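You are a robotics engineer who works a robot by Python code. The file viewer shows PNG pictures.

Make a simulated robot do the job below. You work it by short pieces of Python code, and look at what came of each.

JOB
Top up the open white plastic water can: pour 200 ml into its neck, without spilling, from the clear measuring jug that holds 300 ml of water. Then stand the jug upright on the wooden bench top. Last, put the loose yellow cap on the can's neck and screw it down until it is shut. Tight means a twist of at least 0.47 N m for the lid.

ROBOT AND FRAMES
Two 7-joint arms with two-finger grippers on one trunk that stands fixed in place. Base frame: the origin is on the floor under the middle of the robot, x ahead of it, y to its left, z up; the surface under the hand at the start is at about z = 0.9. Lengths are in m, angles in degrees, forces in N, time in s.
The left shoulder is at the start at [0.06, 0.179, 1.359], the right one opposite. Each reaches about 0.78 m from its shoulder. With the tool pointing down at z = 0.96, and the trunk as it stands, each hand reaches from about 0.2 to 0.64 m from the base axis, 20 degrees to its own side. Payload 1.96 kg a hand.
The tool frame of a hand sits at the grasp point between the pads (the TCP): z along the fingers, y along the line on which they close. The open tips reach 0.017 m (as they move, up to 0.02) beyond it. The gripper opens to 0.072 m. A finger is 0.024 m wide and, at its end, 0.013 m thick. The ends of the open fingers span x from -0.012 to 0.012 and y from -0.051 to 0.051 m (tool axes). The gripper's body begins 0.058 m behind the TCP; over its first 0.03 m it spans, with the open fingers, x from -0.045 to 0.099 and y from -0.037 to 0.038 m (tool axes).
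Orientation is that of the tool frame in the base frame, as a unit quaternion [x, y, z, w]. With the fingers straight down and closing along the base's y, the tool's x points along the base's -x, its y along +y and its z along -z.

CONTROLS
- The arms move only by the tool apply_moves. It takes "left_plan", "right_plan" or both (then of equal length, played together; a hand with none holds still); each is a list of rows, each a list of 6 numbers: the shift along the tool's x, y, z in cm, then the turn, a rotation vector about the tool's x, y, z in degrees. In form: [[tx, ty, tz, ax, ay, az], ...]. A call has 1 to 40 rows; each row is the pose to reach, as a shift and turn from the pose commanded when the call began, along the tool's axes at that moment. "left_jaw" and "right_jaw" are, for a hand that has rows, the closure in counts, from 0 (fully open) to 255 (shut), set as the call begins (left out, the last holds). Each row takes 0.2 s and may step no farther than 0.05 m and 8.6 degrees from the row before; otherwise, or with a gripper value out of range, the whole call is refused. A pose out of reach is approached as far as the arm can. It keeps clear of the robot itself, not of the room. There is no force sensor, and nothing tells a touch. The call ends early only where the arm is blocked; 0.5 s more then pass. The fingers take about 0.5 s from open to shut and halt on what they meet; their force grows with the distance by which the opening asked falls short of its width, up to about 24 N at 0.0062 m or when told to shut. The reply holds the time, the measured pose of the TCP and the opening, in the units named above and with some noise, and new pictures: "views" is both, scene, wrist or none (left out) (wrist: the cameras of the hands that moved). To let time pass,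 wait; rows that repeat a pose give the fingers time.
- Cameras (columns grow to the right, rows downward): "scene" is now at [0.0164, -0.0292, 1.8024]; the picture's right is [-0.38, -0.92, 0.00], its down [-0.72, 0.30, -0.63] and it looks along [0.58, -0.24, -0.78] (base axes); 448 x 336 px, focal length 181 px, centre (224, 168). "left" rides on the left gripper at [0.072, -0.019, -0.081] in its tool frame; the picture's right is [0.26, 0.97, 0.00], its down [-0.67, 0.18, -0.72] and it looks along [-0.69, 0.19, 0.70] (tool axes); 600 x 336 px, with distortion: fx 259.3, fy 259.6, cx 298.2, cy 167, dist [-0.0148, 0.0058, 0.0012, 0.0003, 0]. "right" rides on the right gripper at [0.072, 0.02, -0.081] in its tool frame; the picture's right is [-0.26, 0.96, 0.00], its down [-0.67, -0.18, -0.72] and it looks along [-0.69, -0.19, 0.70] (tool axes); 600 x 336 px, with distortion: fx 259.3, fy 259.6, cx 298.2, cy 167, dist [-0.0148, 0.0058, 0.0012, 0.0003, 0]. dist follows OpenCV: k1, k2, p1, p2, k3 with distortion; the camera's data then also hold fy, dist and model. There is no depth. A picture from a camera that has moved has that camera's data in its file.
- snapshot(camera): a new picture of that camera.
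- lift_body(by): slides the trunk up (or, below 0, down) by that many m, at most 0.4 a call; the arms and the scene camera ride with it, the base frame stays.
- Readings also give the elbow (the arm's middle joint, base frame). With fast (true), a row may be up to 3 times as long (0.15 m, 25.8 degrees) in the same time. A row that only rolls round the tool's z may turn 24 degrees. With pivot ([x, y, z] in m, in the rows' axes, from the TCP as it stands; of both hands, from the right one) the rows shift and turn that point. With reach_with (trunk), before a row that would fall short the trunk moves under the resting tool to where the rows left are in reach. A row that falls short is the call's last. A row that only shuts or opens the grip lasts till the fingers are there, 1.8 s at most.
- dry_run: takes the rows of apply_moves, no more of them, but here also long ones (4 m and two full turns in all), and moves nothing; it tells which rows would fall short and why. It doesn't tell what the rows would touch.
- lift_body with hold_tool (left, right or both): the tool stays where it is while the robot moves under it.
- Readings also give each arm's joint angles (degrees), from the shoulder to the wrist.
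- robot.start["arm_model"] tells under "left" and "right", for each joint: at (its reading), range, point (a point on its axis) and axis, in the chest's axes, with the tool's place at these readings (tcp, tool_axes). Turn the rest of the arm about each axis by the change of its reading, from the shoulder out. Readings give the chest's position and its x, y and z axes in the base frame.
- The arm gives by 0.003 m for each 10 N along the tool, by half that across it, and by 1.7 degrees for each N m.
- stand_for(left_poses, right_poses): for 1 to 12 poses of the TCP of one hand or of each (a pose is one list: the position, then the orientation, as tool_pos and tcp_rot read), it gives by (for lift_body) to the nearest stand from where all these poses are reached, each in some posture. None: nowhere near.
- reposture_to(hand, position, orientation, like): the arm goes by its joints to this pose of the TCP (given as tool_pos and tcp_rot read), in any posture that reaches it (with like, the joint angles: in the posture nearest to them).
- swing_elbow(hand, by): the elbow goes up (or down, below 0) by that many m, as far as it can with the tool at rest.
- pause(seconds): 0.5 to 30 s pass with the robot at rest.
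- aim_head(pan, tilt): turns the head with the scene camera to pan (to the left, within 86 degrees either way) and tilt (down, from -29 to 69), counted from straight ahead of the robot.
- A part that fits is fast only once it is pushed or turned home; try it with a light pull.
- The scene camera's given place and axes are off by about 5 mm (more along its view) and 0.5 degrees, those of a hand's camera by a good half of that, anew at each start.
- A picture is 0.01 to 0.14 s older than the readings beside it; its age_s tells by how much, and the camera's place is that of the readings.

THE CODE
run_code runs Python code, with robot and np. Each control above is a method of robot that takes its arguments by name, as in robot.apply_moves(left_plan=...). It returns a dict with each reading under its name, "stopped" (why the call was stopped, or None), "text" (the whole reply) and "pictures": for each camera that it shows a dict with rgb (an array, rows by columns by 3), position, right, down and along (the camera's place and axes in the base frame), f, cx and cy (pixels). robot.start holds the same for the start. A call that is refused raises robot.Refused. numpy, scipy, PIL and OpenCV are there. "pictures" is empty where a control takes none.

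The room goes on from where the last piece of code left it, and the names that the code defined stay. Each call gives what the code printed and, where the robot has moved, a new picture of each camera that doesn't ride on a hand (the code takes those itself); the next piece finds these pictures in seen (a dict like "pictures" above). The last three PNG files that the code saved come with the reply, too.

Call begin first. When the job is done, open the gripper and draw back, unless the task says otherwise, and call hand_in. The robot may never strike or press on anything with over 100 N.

Request:
begin()

```text
The code runs in /workdir/runs/start0.
time_s: 0.0
left_tool_pos: [0.4861, 0.2733, 1.4129]
left_tcp_rot: [0.001, 1.0, 0.0, 0.0]
left_width: 0.0719
left_joint angles: [59.3, 34.5, 71.4, 78.2, 147.5, -89.4, -171.3]
left_elbow: [0.1713, 0.3017, 1.5741]
right_tool_pos: [0.5335, -0.1615, 1.5093]
right_tcp_rot: [0.0, 1.0, 0.001, -0.001]
right_width: 0.0721
right_joint angles: [15.8, 43.7, 58.0, 31.6, 139.7, -115.1, -166.4]
right_elbow: [0.2628, -0.207, 1.5395]
trunk travel left (down, up): [-0.904, 0.086]
chest position: [0.0037, 0.0003, 1.3568]
chest axes: [[1.0, -0.0002, -0.0023], [0.0002, 1.0, -0.0004], [0.0023, 0.0004, 1.0]]
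head pan, tilt: [-22.5, 51.0]
at 0 s; pictures: scene
```

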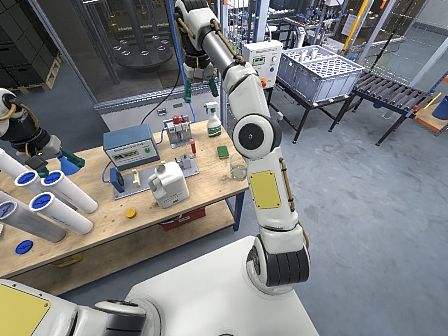

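```python
import numpy as np, cv2
from PIL import Image
print(robot.start.keys())
print(robot.start['text'])
print(robot.start['arm_model'])
def save(p,name,scale=1):
    im=Image.fromarray(np.asarray(p['rgb']).astype('uint8'))
    if scale!=1: im=im.resize((int(im.width*scale),int(im.height*scale)),Image.LANCZOS)
    im.save(name)
r=robot.snapshot(camera='left'); print(r['text']); save(r['pictures']['left'],'l.png',2)
r=robot.snapshot(camera='right'); save(r['pictures']['right'],'r.png',2)
r=robot.snapshot(camera='scene'); save(r['pictures']['scene'],'s.png',3)
print({k:v for k,v in r['pictures']['scene'].items() if k!='rgb'})
```

```text
dict_keys(['stopped', 'text', 'time_s', 'left_tool_pos', 'left_tcp_rot', 'left_width', 'left_joint angles', 'left_elbow', 'right_tool_pos', 'right_tcp_rot', 'right_width', 'right_joint angles', 'right_elbow', 'trunk travel left (down, up)', 'chest position', 'chest axes', 'head pan, tilt', 'pictures', 'arm_model'])
time_s: 0.0
left_tool_pos: [0.4861, 0.2733, 1.4129]
left_tcp_rot: [0.001, 1.0, 0.0, 0.0]
left_width: 0.0719
left_joint angles: [59.3, 34.5, 71.4, 78.2, 147.5, -89.4, -171.3]
left_elbow: [0.1713, 0.3017, 1.5741]
right_tool_pos: [0.5335, -0.1615, 1.5093]
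right_tcp_rot: [0.0, 1.0, 0.001, -0.001]
right_width: 0.0721
right_joint angles: [15.8, 43.7, 58.0, 31.6, 139.7, -115.1, -166.4]
right_elbow: [0.2628, -0.207, 1.5395]
trunk travel left (down, up): [-0.904, 0.086]
chest position: [0.0037, 0.0003, 1.3568]
chest axes: [[1.0, -0.0002, -0.0023], [0.0002, 1.0, -0.0004], [0.0023, 0.0004, 1.0]]
head pan, tilt: [-22.5, 51.0]
{'left': {'at': [59.35, 34.48, 71.4, 78.23, 147.54, -89.44, -171.25], 'range': [[-129.0, 129.0], [-18.0, 155.0], [-147.0, 147.0], [2.0, 147.0], [-164.0, 164.0], [-115.0, 55.0], [-172.0, 172.0]], 'point': [[0.0572, 0.1781, -0.0994], [0.0569, 0.178, 0.0006], [0.0802, 0.2174, 0.0674], [0.1672, 0.3005, 0.2172], [0.2692, 0.3035, 0.2457], [0.4796, 0.2711, 0.2443], [0.4798, 0.2712, 0.1743]], 'axis': [[-0.0023, -0.0004, 1.0], [-0.8603, 0.5098, -0.0017], [-0.2868, -0.4867, -0.8252], [0.1251, 0.835, -0.5359], [-0.9883, 0.1522, 0.0065], [-0.1522, -0.9883, -0.001], [-0.0035, -0.0005, 1.0]], 'slides': [False, False, False, False, False, False, False], 'tcp': [0.4802, 0.2712, 0.0563], 'tool_axes': [[-1.0, 0.0002, -0.0035], [0.0002, 1.0, 0.0005], [0.0035, 0.0005, -1.0]]}, 'right': {'at': [15.78, 43.68, 58.01, 31.59, 139.69, -115.05, -166.39], 'range': [[-129.0, 129.0], [-18.0, 155.0], [-147.0, 147.0], [2.0, 147.0], [-164.0, 164.0], [-115.0, 55.0], [-172.0, 172.0]], 'point': [[0.0572, -0.179, -0.0995], [0.0569, -0.1791, 0.0005], [0.1106, -0.1943, 0.0591], [0.2566, -0.2052, 0.1835], [0.339, -0.2083, 0.25], [0.5262, -0.163, 0.3409], [0.5264, -0.1629, 0.2709]], 'axis': [[0.0023, 0.0004, -1.0], [0.2719, 0.9623, 0.001], [0.6629, -0.1881, 0.7247], [-0.4476, 0.6763, 0.585], [0.8791, 0.2129, 0.4265], [0.2353, -0.9719, 0.0002], [0.0033, 0.0006, -1.0]], 'slides': [False, False, False, False, False, False, False], 'tcp': [0.5268, -0.1629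, 0.1529], 'tool_axes': [[-1.0, 0.0001, -0.0033], [0.0001, 1.0, 0.0006], [0.0033, 0.0006, -1.0]]}}
taken
{'position': array([ 0.0164, -0.0292,  1.8024]), 'right': array([-0.3827, -0.9239,  0.0012]), 'down': array([-0.7193,  0.2971, -0.628 ]), 'along': array([ 0.5798, -0.2412, -0.7782]), 'f': 180.6, 'cx': 224.0, 'cy': 168.0, 'age_s': 0.049}
at 0 s; pictures: l.png, r.png, s.png
```

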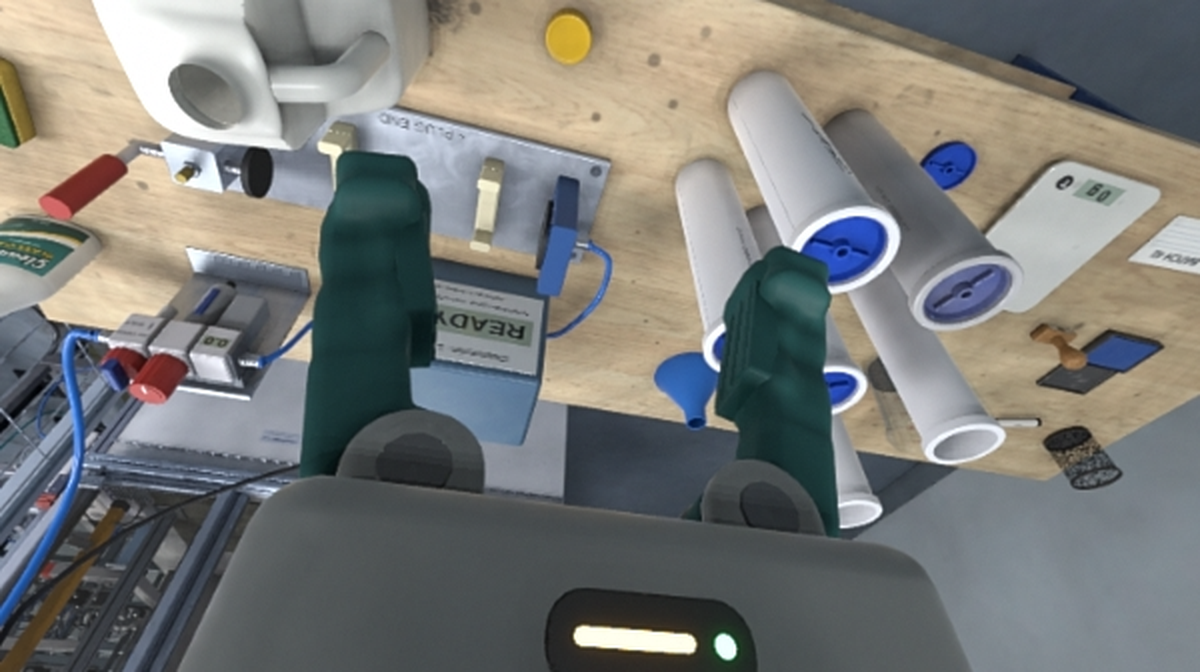

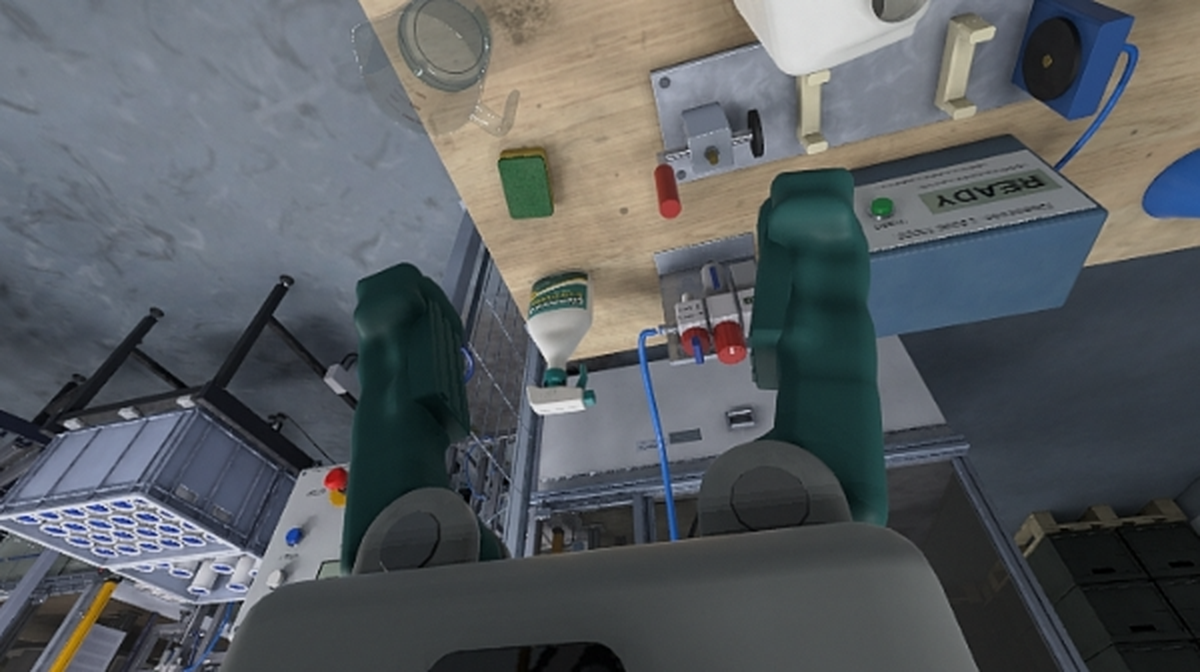

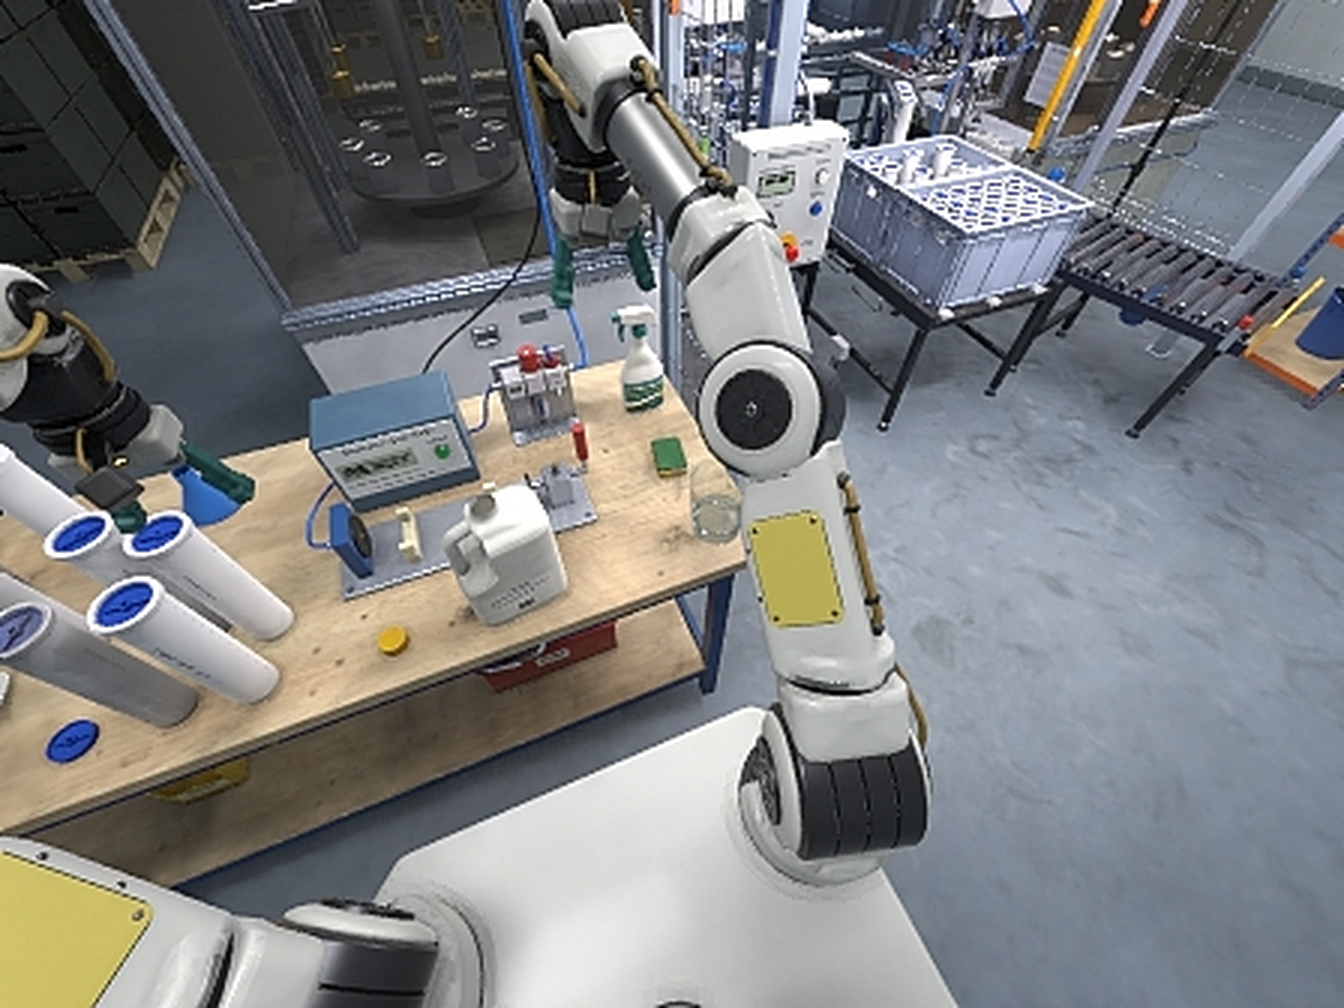

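```python
from scipy.spatial.transform import Rotation as Rot
np.set_printoptions(precision=4,suppress=True)
def K(p):
    return np.array([[p['f'],0,p['cx']],[0,p.get('fy',p['f']),p['cy']],[0,0,1.]])
def D(p): return np.array(p.get('dist',[0,0,0,0,0]),float)
def Rc(p): return np.array([p['right'],p['down'],p['along']]).T
def ray(p,u,v):
    n=cv2.undistortPoints(np.array([[[u,v]]],float),K(p),D(p))[0,0]
    d=Rc(p)@np.array([n[0],n[1],1.]); return np.array(p['position']),d/np.linalg.norm(d)
def onz(p,u,v,z):
    o,d=ray(p,u,v); return o+d*(z-o[2])/d[2]
def proj(p,X):
    X=np.atleast_2d(np.array(X,float)); c=(X-np.array(p['position']))@Rc(p)
    uv,_=cv2.projectPoints(c,np.zeros(3),np.zeros(3),K(p),D(p)); return uv[:,0]
def tri(*obs):
    A=np.zeros((3,3));b=np.zeros(3);rs=[]
    for p,u,v in obs:
        o,d=ray(p,u,v);M=np.eye(3)-np.outer(d,d);A+=M;b+=M@o;rs.append((o,M))
    X=np.linalg.solve(A,b); return X,[round(float(np.linalg.norm(M@(X-o))),4) for o,M in rs]
P={}
def snap(cam,name=None):
    r=robot.snapshot(camera=cam); p=r['pictures'][cam]
    if name: P[name]=p
    return p
def crop(p,name,box,scale=4,grid=0):
    a=np.asarray(p['rgb'] if isinstance(p,dict) else p).astype('uint8'); x0,y0,x1,y1=box
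    im=np.array(Image.fromarray(a[y0:y1,x0:x1]).resize((int((x1-x0)*scale),int((y1-y0)*scale)),Image.BICUBIC))
    if grid:
        for x in range((x0//grid+1)*grid,x1,grid):
            X=int((x-x0+.5)*scale); cv2.line(im,(X,0),(X,8),(255,0,0),1); cv2.putText(im,str(x),(X-12,20),0,.4,(255,0,0),1)
        for y in range((y0//grid+1)*grid,y1,grid):
            Y=int((y-y0+.5)*scale); cv2.line(im,(0,Y),(8,Y),(255,0,0),1); cv2.putText(im,str(y),(10,Y+4),0,.4,(255,0,0),1)
    Image.fromarray(im).save(name)
pl=snap('left','l0');pr=snap('right','r0');ps=snap('scene','s0')
print({k:v for k,v in pl.items() if k!='rgb'})
print('cap',tri((pl,284,18),(ps,131,212.5)))
print('neck',tri((pl,103,47),(ps,161,168),(pr,450,0)))
print('jug',tri((pr,222,22),(ps,238.5,172)))
print('sponge',tri((pr,263,93),(ps,222.7,151.5)))
r=robot.aim_head(pan=0,tilt=55); save(r['pictures']['scene'],'s.png',3); P['s1']=r['pictures']['scene']
print(r['text'])
```

```text
{'position': array([0.4145, 0.2538, 1.492 ]), 'right': array([-0.2614,  0.9653,  0.0006]), 'down': array([0.6747, 0.1822, 0.7153]), 'along': array([ 0.6903,  0.1873, -0.6989]), 'f': 259.3, 'cx': 298.2, 'cy': 167.0, 'fy': 259.6, 'dist': array([-0.0148,  0.0058,  0.0012,  0.0003,  0.    ]), 'model': 'radial', 'age_s': 0.035}
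cap (array([0.5798, 0.2651, 0.9199]), [0.0047, 0.0047])
neck (array([0.6103, 0.0425, 1.1515]), [0.0062, 0.0044, 0.0052])
jug (array([ 0.6   , -0.3651,  0.9351]), [0.0021, 0.0021])
sponge (array([ 0.796 , -0.3399,  0.9355]), [0.0038, 0.0038])
time_s: 1.3
left_tool_pos: [0.486, 0.2735, 1.413]
left_tcp_rot: [0.001, 1.0, 0.0, 0.0]
left_width: 0.0719
left_joint angles: [59.3, 34.5, 71.4, 78.1, 147.5, -89.5, -171.3]
left_elbow: [0.1713, 0.3017, 1.5741]
right_tool_pos: [0.5335, -0.1611, 1.509]
right_tcp_rot: [0.0, 1.0, 0.001, -0.001]
right_width: 0.0721
right_joint angles: [15.7, 43.7, 58.0, 31.6, 139.7, -115.1, -166.3]
right_elbow: [0.2591, -0.2039, 1.5442]
trunk travel left (down, up): [-0.904, 0.086]
chest position: [0.0037, 0.0003, 1.3568]
chest axes: [[1.0, 0.0, -0.0023], [0.0, 1.0, -0.0004], [0.0023, 0.0004, 1.0]]
head pan, tilt: [0.0, 55.1]
at 1 s; pictures: scene, s.png
```

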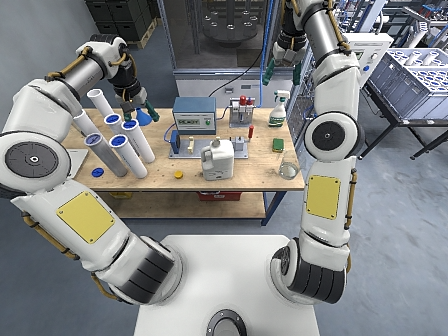

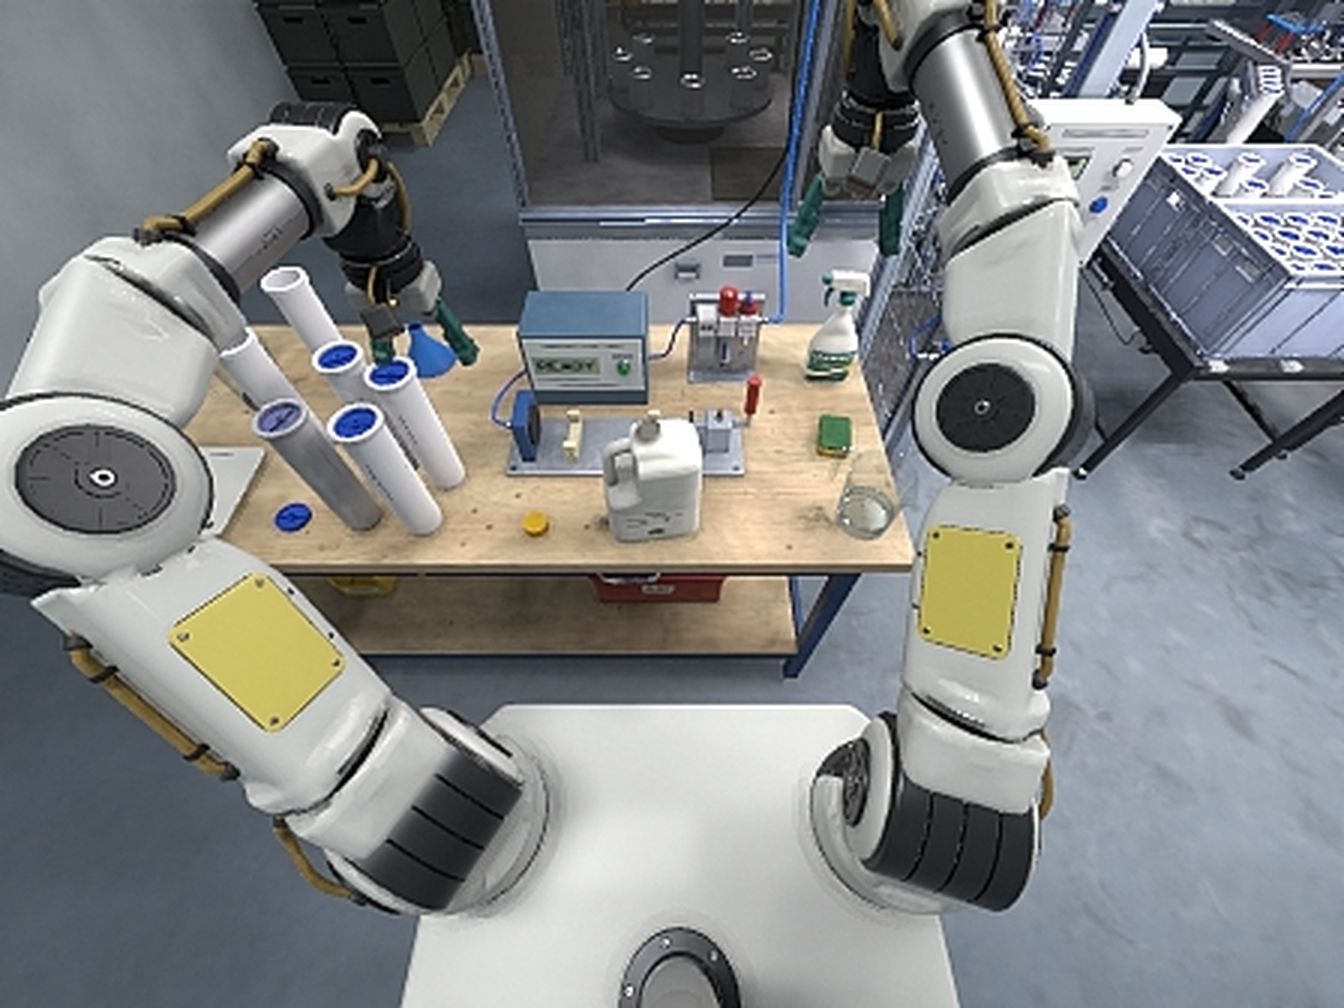

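```python
LAST={'r':r}
def rd():
    return LAST['r']
def meas(h,r=None):
    r=r or LAST['r']; return np.array(r[h+'_tool_pos'],float),Rot.from_quat(r[h+'_tcp_rot'])
CMD={h:meas(h,robot.start) for h in('left','right')}
def rows_for(h,poses,base=None):
    p0,R0=base or CMD[h]
    return [list(map(float,np.r_[R0.inv().apply(np.array(p)-p0)*100,(R0.inv()*R).as_rotvec(degrees=True)])) for p,R in poses]
def interp(a,b,v=0.03,w=6,ease=True):
    p0,R0=a;p1,R1=b;p1=np.array(p1,float)
    rv=(R0.inv()*R1).as_rotvec()
    n=max(np.linalg.norm(p1-p0)/v,np.degrees(np.linalg.norm(rv))/w)
    n=max(1,int(np.ceil(n*(1.5 if ease else 1))))
    out=[]
    for i in range(1,n+1):
        s=i/n
        if ease: s=s*s*(3-2*s)
        out.append((p0+(p1-p0)*s,R0*Rot.from_rotvec(rv*s)))
    return out
def play(h,poses,jaw=None,views='none',verbose=True,**kw):
    for i in range(0,len(poses),40):
        ch=poses[i:i+40]
        a={h+'_plan':rows_for(h,ch),'views':views}
        if jaw is not None: a[h+'_jaw']=int(jaw)
        r=robot.apply_moves(**a,**kw); LAST['r']=r
        if r['stopped']:
            print('STOPPED',r['stopped']); print(r['text']); CMD[h]=meas(h); return r
        CMD[h]=(np.array(ch[-1][0],float),ch[-1][1])
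    if verbose: rep(h)
    return r
def rep(h):
    r=LAST['r'];p,R=meas(h)
    print(h,'t',r['time_s'],'pos',p,'err mm',np.round((p-CMD[h][0])*1000,1),'rot err',np.round((R*CMD[h][1].inv()).as_rotvec(degrees=True),2),'w',r[h+'_width'],'q',r[h+'_joint angles'],'elb',r[h+'_elbow'],'chest z',r['chest position'][2])
def goto(h,p,R=None,v=0.03,w=6,jaw=None,ease=True,**kw):
    R=CMD[h][1] if R is None else R
    return play(h,interp(CMD[h],(p,R),v,w,ease),jaw=jaw,**kw)
def dry(h,poses):
    r=robot.dry_run(**{h+'_plan':rows_for(h,poses)}); print(r['text']); return r
DOWN=Rot.from_quat([0,1,0,0])
def Rz(a): return Rot.from_euler('z',a,degrees=True)
def Ry(a): return Rot.from_euler('y',a,degrees=True)
def Rx(a): return Rot.from_euler('x',a,degrees=True)
dry('right',[([0.50,-0.36,1.25],DOWN),([0.53,-0.36,1.17],DOWN)])
```

```text
every row is in reach
at 1 s; pictures: scene
```

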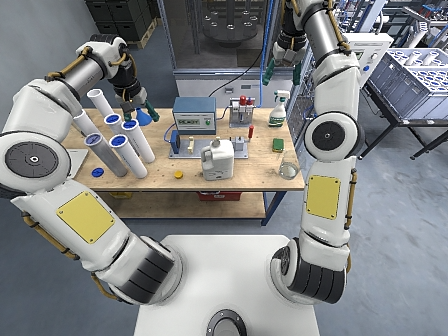

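```python
goto('right',[0.50,-0.33,1.25],DOWN)
p=snap('right','r1'); save(p,'a.png',2)
goto('right',[0.52,-0.35,1.12],DOWN)
p=snap('right','r2'); save(p,'b.png',2)
```

```text
right t 5.8 pos [ 0.4995 -0.3308  1.2506] err mm [-0.5 -0.8  0.6] rot err [0.11 0.11 0.  ] w 0.0721 q [64.1, 56.8, 71.2, 87.5, 125.1, -75.8, -166.8] elb [0.1914, -0.3725, 1.4968] chest z 1.3574
right t 7.7 pos [ 0.5206 -0.3517  1.1195] err mm [ 0.6 -1.7 -0.5] rot err [0.11 0.23 0.  ] w 0.0721 q [57.4, 72.0, 60.2, 80.0, 115.1, -65.7, -167.7] elb [0.2281, -0.3813, 1.424] chest z 1.3574
at 8 s; pictures: scene, a.png, b.png
```

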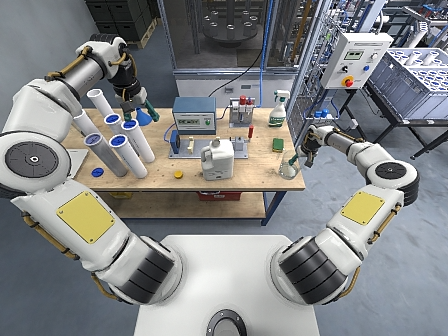

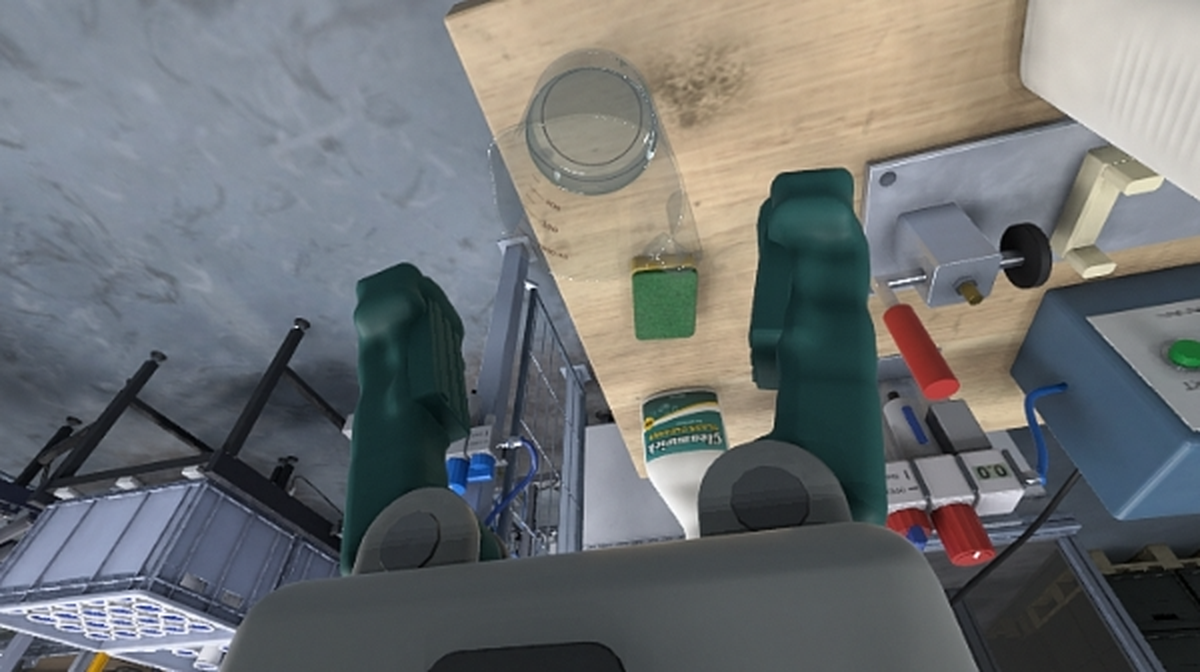

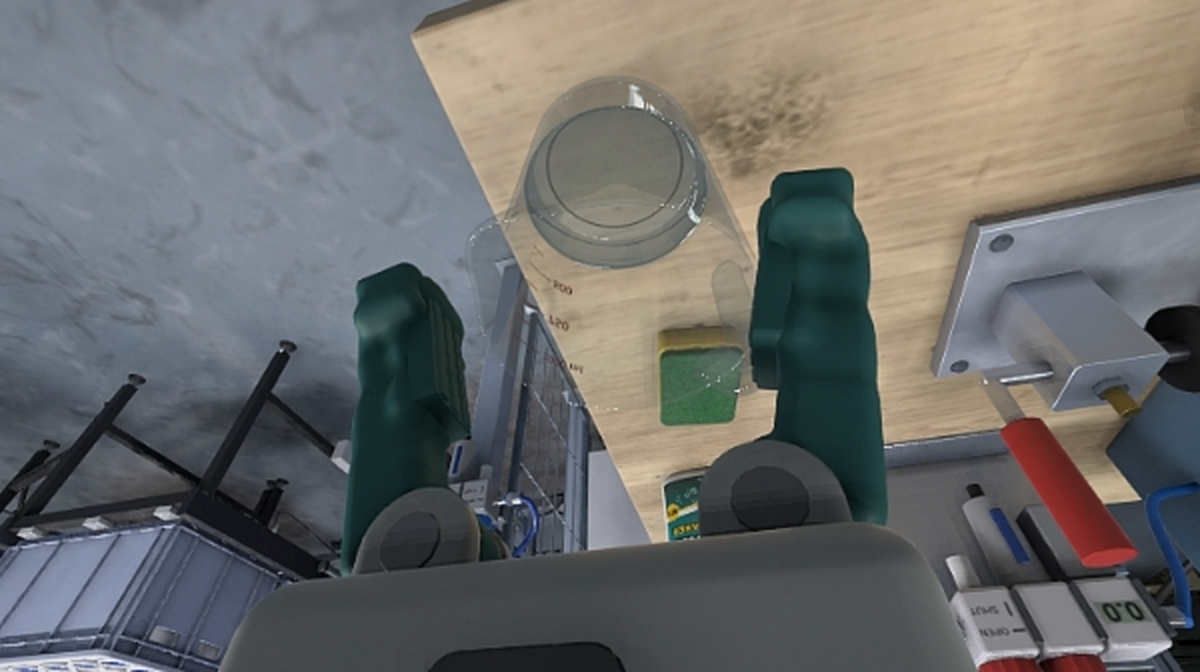

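```python
def enh(a,clip=3,t=4):
    a=np.asarray(a).astype('uint8')
    lab=cv2.cvtColor(a,cv2.COLOR_RGB2LAB); lab[...,0]=cv2.createCLAHE(clip,(t,t)).apply(lab[...,0]); return cv2.cvtColor(lab,cv2.COLOR_LAB2RGB)
def avg(cam,name,n=4):
    ps=[snap(cam) for i in range(n)]
    p=dict(ps[-1]); p['rgb']=np.mean([q['rgb'] for q in ps],0).round().astype('uint8')
    for k in('position','right','down','along'): p[k]=np.mean([q[k] for q in ps],0)
    P[name]=p; return p
p=avg('right','r2')
crop(enh(p['rgb']),'a.png',(210,20,410,230),5,20)
crop(enh(P['r1']['rgb']),'b.png',(220,10,380,170),6,20)
crop(enh(P['r0']['rgb']),'c.png',(160,0,290,90),8,20)
```

```text
at 8 s; pictures: a.png, b.png, c.png
```

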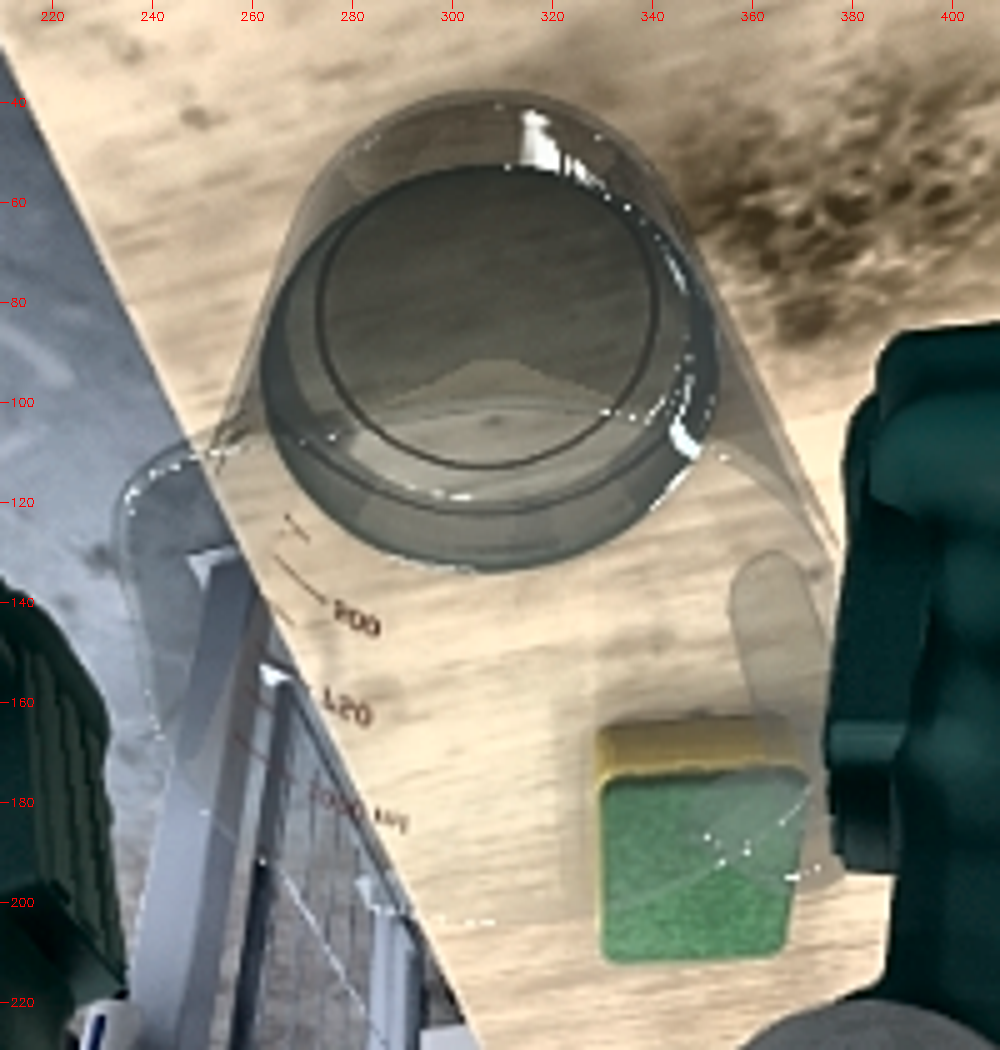

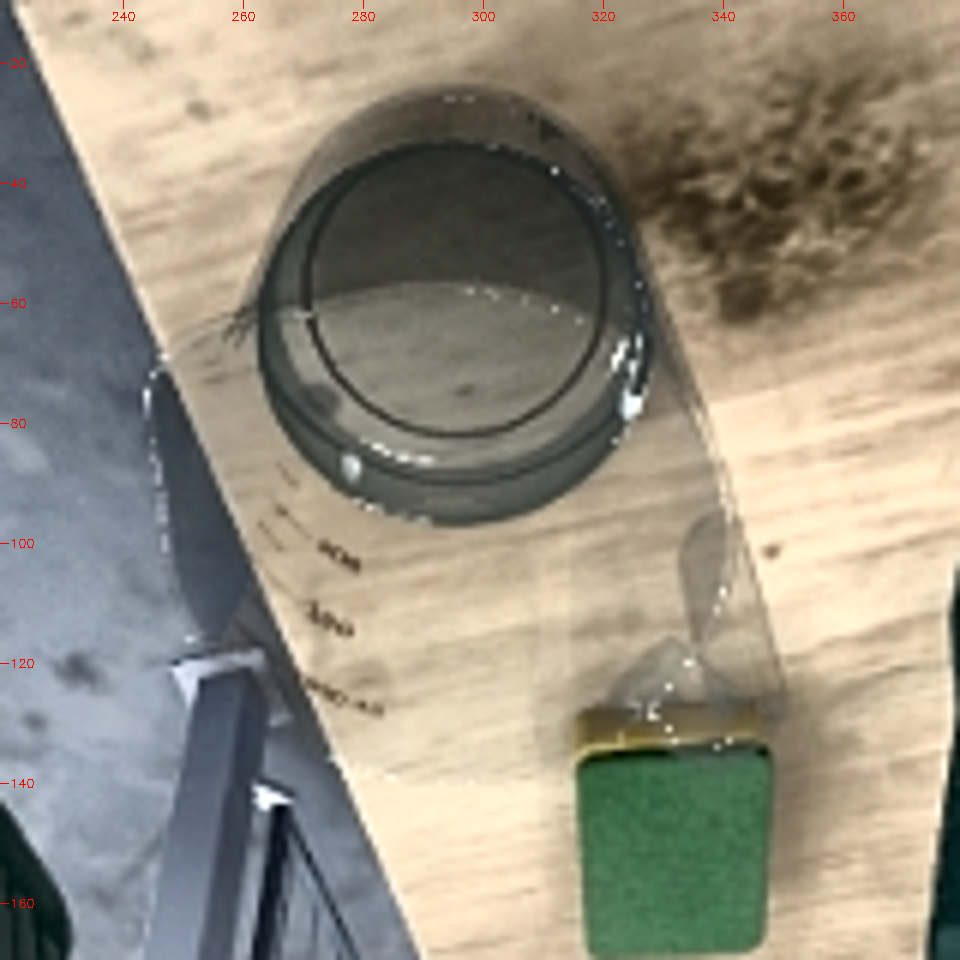

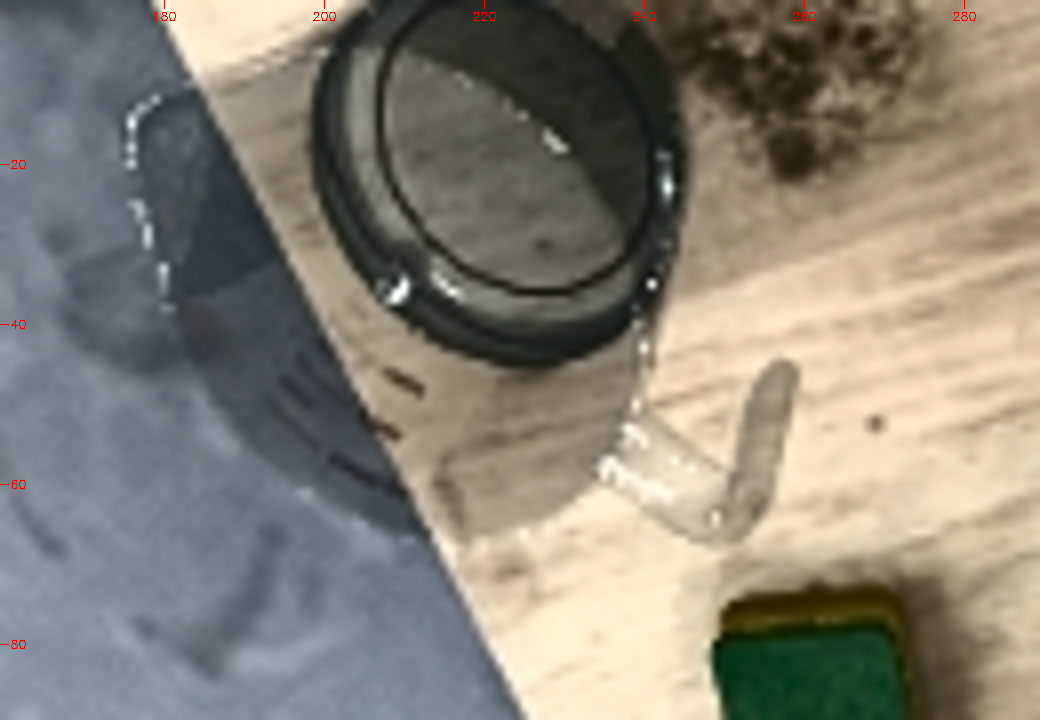

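```python
from scipy.optimize import least_squares
def fitcirc(obs,x0,zfix=None):
    def res(x):
        cx,cy,z,rr=x; z=z if zfix is None else zfix
        out=[]
        for p,pts in obs:
            for u,v in pts:
                X=onz(p,u,v,z); out.append((np.hypot(X[0]-cx,X[1]-cy)-rr)/np.linalg.norm(X-p['position'])*p['f'])
        return out
    s=least_squares(res,x0); return s.x,np.round(s.fun,1)
def cp(box,scale,pts): return [(box[0]+x/scale-.5,box[1]+y/scale-.5) for x,y in pts]
A=lambda pts:cp((210,20),5,pts); B=lambda pts:cp((220,10),6,pts); C=lambda pts:cp((160,0),8,pts)
print('water',fitcirc([(P['r2'],A([(261,370),(490,165),(718,360),(490,573),(340,523),(660,505),(330,222),(640,215)])),(P['r1'],B([(259,340),(455,141),(655,335),(460,526),(320,470),(600,468),(320,195),(590,195)])),(P['r0'],C([(312,130),(530,367),(687,190),(380,292),(640,325)]))],[.6,-.365,.95,.05]))
print('foot',fitcirc([(P['r2'],A([(321,305),(487,467),(654,300),(370,420),(610,415)])),(P['r1'],B([(310,290),(457,436),(604,285),(355,392),(565,385)])),(P['r0'],C([(379,120),(540,293),(652,170),(430,240)]))],[.6,-.365,.91,.04]))
print('rim',fitcirc([(P['r2'],A([(480,398),(610,412),(720,455),(460,921),(620,905),(800,800),(205,813),(160,737)])),(P['r1'],B([(450,283),(580,321),(690,405),(395,776),(330,760),(230,680)])),(P['r0'],C([(400,50),(520,113),(600,195),(645,340),(600,470),(470,537),(305,492),(230,420)]))],[.6,-.365,1.05,.06]))
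print('spout',tri((P['r2'],*A([(125,500)])[0]),(P['r1'],*B([(150,380)])[0]),(P['r0'],*C([(135,112)])[0])))
print('handle bottom',tri((P['r2'],*A([(770,555)])[0]),(P['r1'],*B([(715,515)])[0]),(P['r0'],*C([(780,365)])[0])))
print('corner',tri((P['r2'],206.5,18),(P['r1'],222,8)))
print('knot',tri((P['r2'],*A([(197,118)])[0]),(P['r1'],*B([(197,108)])[0])))
```

```text
water (array([ 0.6002, -0.3619,  0.94  ,  0.0514]), array([ 0.3, -0.1, -0. ,  0.2, -0.3,  0.7,  0.7, -0.6, -0.1,  0.1, -0.1,
       -0.4, -0.5, -0.2, -0.1, -0.3,  0.3, -0.2,  0.9, -0.2,  0.1]))
foot (array([ 0.5976, -0.3612,  0.9137,  0.0397]), array([ 0.2,  0.2,  0.1, -0.5,  0.2,  0.1,  0. , -0.1, -0.2, -0.6, -0.1,
        0.5, -0. ,  0.3]))
rim (array([ 0.5972, -0.362 ,  1.0464,  0.0587]), array([ 1.1, -0.1, -0.8,  0. ,  0.1,  0.2,  0.3, -0.3,  0.4, -0.8,  0.2,
       -0.1,  0.5, -1. , -0.1, -0.4,  0.3,  0.3, -0.2, -0.1,  0.3, -0.1]))
spout (array([ 0.5416, -0.4041,  1.0463]), [0.0005, 0.0023, 0.0026])
handle bottom (array([ 0.6706, -0.3044,  0.9313]), [0.0008, 0.0006, 0.0009])
corner (array([ 0.5027, -0.4479,  0.8967]), [0.0009, 0.0009])
knot (array([ 0.5371, -0.4128,  0.904 ]), [0.0005, 0.0005])
at 8 s; pictures: none, as the robot has not moved
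```

```python
print(dry('right',[([0.52,-0.33,1.2],DOWN),([0.60,-0.22,1.17],Rz(-45)*DOWN),([0.60,-0.22,1.10],Rz(-45)*DOWN)])['stopped'])
goto('right',[0.52,-0.30,1.2],DOWN)
goto('right',[0.60,-0.25,1.20],DOWN)
p=avg('right','r3'); save(p,'a.png',2)
goto('right',[0.50,-0.20,1.30],DOWN)
goto('right',[0.53,-0.0,1.30],DOWN)
p=avg('right','r4'); save(p,'b.png',2)
```

```text
every row is in reach
None
right t 9.0 pos [ 0.5175 -0.3012  1.201 ] err mm [-2.5 -1.2  1. ] rot err [0.   0.11 0.  ] w 0.0721 q [57.7, 62.5, 67.6, 86.7, 120.3, -71.9, -161.5] elb [0.2184, -0.3689, 1.4731] chest z 1.3574
right t 10.5 pos [ 0.5997 -0.2506  1.1993] err mm [-0.3 -0.6 -0.7] rot err [0.11 0.23 0.  ] w 0.0721 q [36.1, 71.5, 64.9, 58.8, 119.2, -79.7, -164.1] elb [0.2886, -0.3057, 1.4299] chest z 1.3574
right t 12.5 pos [ 0.4981 -0.2012  1.2988] err mm [-1.9 -1.2 -1.2] rot err [0.   0.11 0.  ] w 0.0721 q [54.5, 50.1, 77.8, 92.3, 130.1, -79.2, -150.6] elb [0.207, -0.3323, 1.5249] chest z 1.3572
right t 15.9 pos [ 0.5272 -0.0014  1.2992] err mm [-2.8 -1.4 -0.8] rot err [0.   0.11 0.  ] w 0.0721 q [17.0, 57.1, 71.3, 71.5, 127.0, -85.3, -132.6] elb [0.2932, -0.2172, 1.4975] chest z 1.3576
at 16 s; pictures: scene, a.png, b.png
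```

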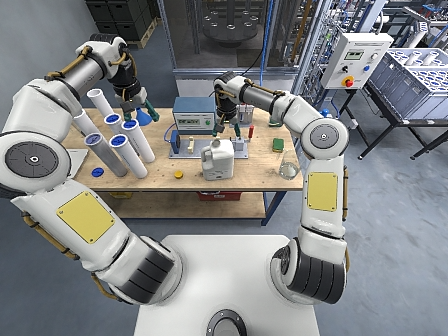

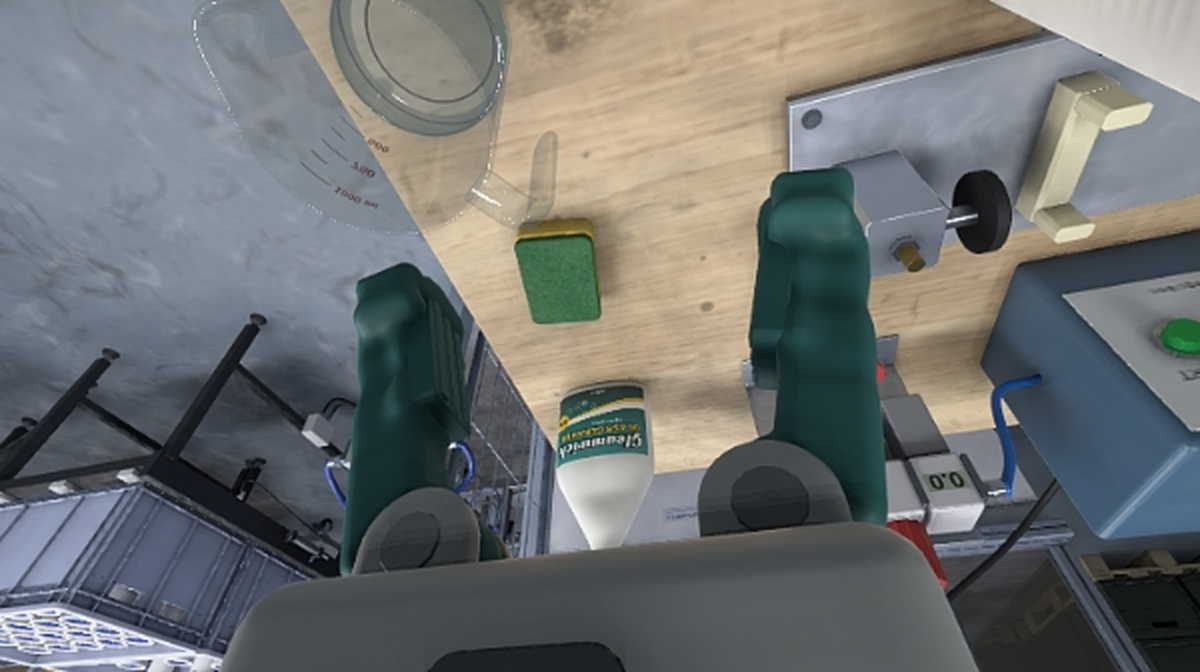

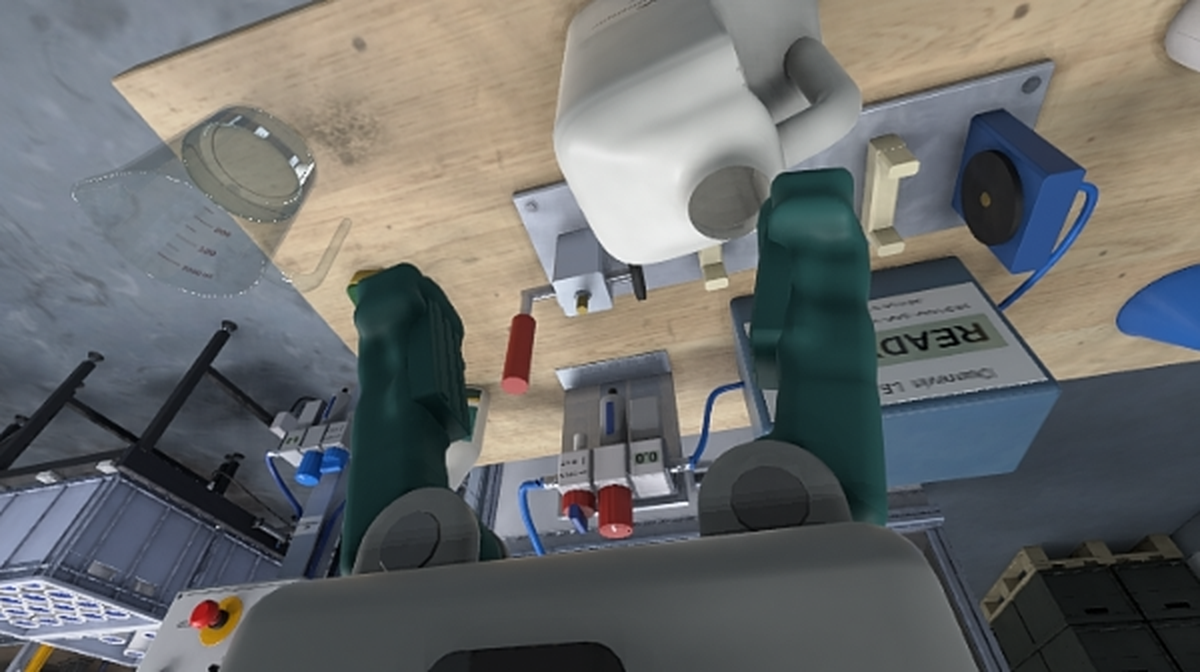

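```python
goto('right',[0.54,0.05,1.23],DOWN)
p=avg('right','r5'); save(p,'a.png',2)
goto('right',[0.46,0.05,1.22],DOWN)
goto('right',[0.46,0.05,1.14],DOWN)
p=avg('right','r6'); save(p,'b.png',2)
p=avg('left','l1'); save(p,'c.png',2)
```

```text
right t 17.5 pos [0.5383 0.0474 1.2283] err mm [-1.7 -2.6 -1.7] rot err [-0.23  0.11  0.  ] w 0.0721 q [6.4, 66.3, 65.8, 65.0, 121.8, -80.2, -129.3] elb [0.3139, -0.1741, 1.4533] chest z 1.3576
right t 18.7 pos [0.4567 0.0473 1.2194] err mm [-3.3 -2.7 -0.6] rot err [-0.23 -0.23 -0.11] w 0.0721 q [15.7, 57.5, 68.1, 91.9, 123.5, -70.6, -116.1] elb [0.296, -0.2117, 1.4934] chest z 1.359
right t 20.1 pos [0.4566 0.0502 1.1391] err mm [-3.4  0.2 -0.9] rot err [-0.23  0.11  0.  ] w 0.0721 q [12.0, 65.4, 61.0, 92.0, 116.5, -63.0, -112.9] elb [0.3122, -0.2041, 1.4564] chest z 1.359
at 20 s; pictures: scene, a.png, b.png, c.png
```

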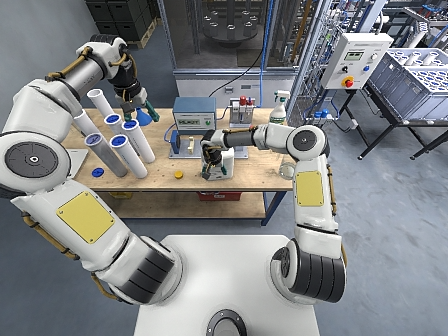

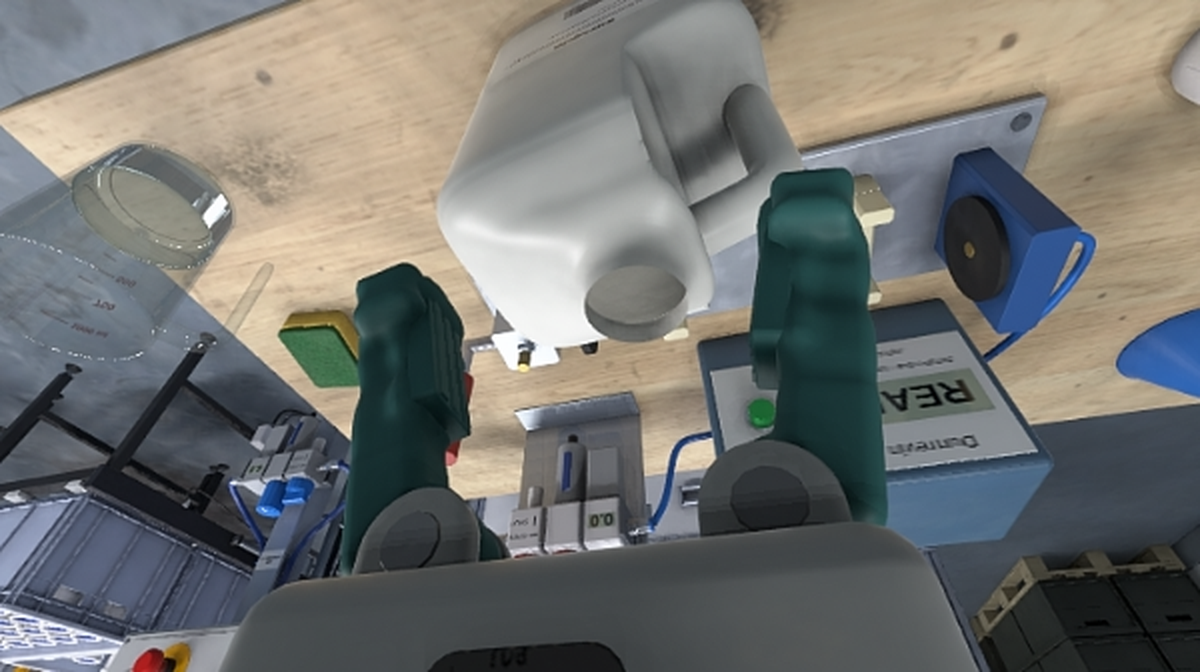

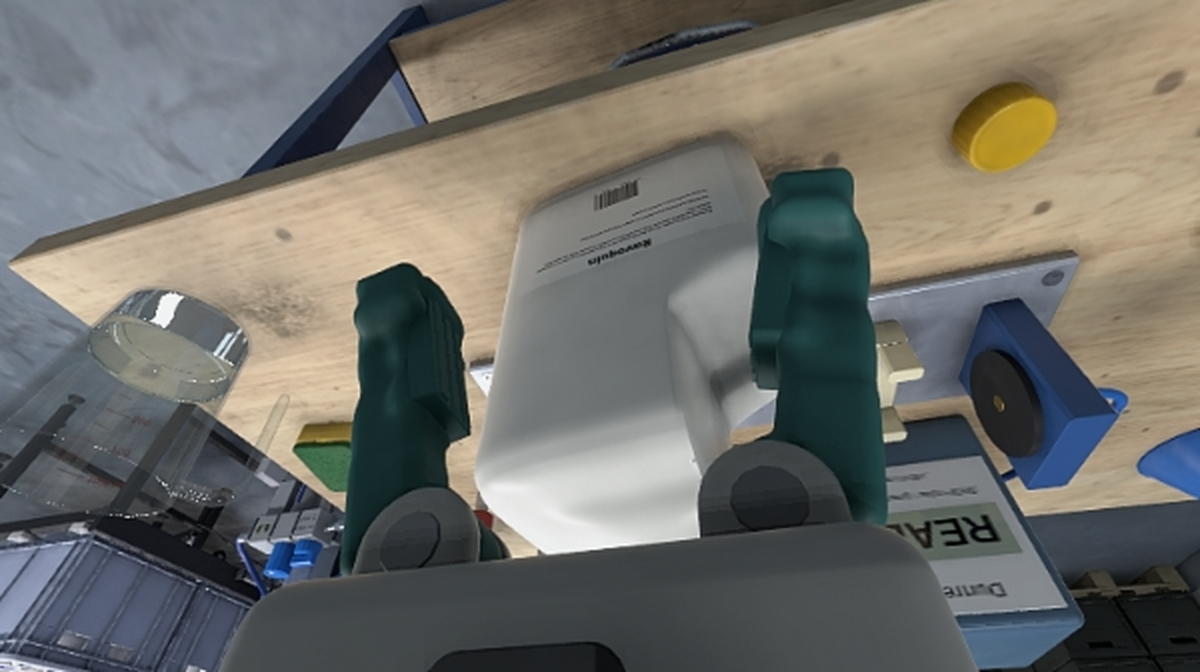

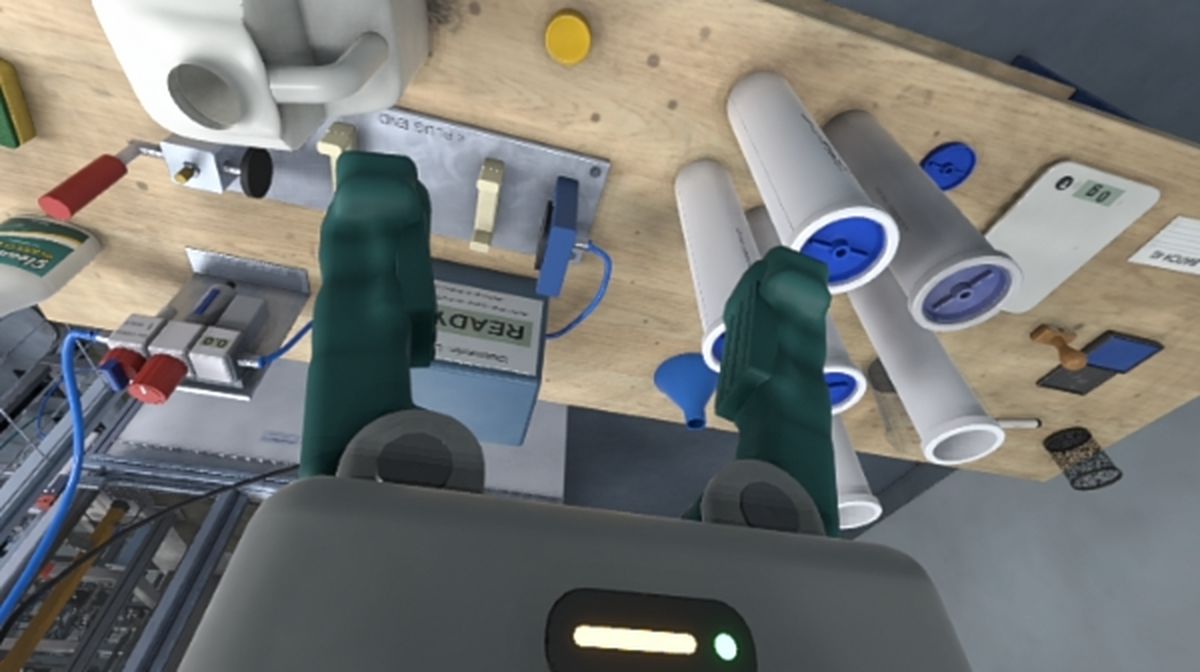

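```python
crop(enh(P['r5']['rgb'],2),'a.png',(280,110,360,185),10,10)
crop(enh(P['r4']['rgb'],2),'b.png',(335,72,395,130),12,10)
crop(enh(P['l1']['rgb'],2),'c.png',(72,20,135,78),12,10)
```

```text
at 20 s; pictures: a.png, b.png, c.png
```

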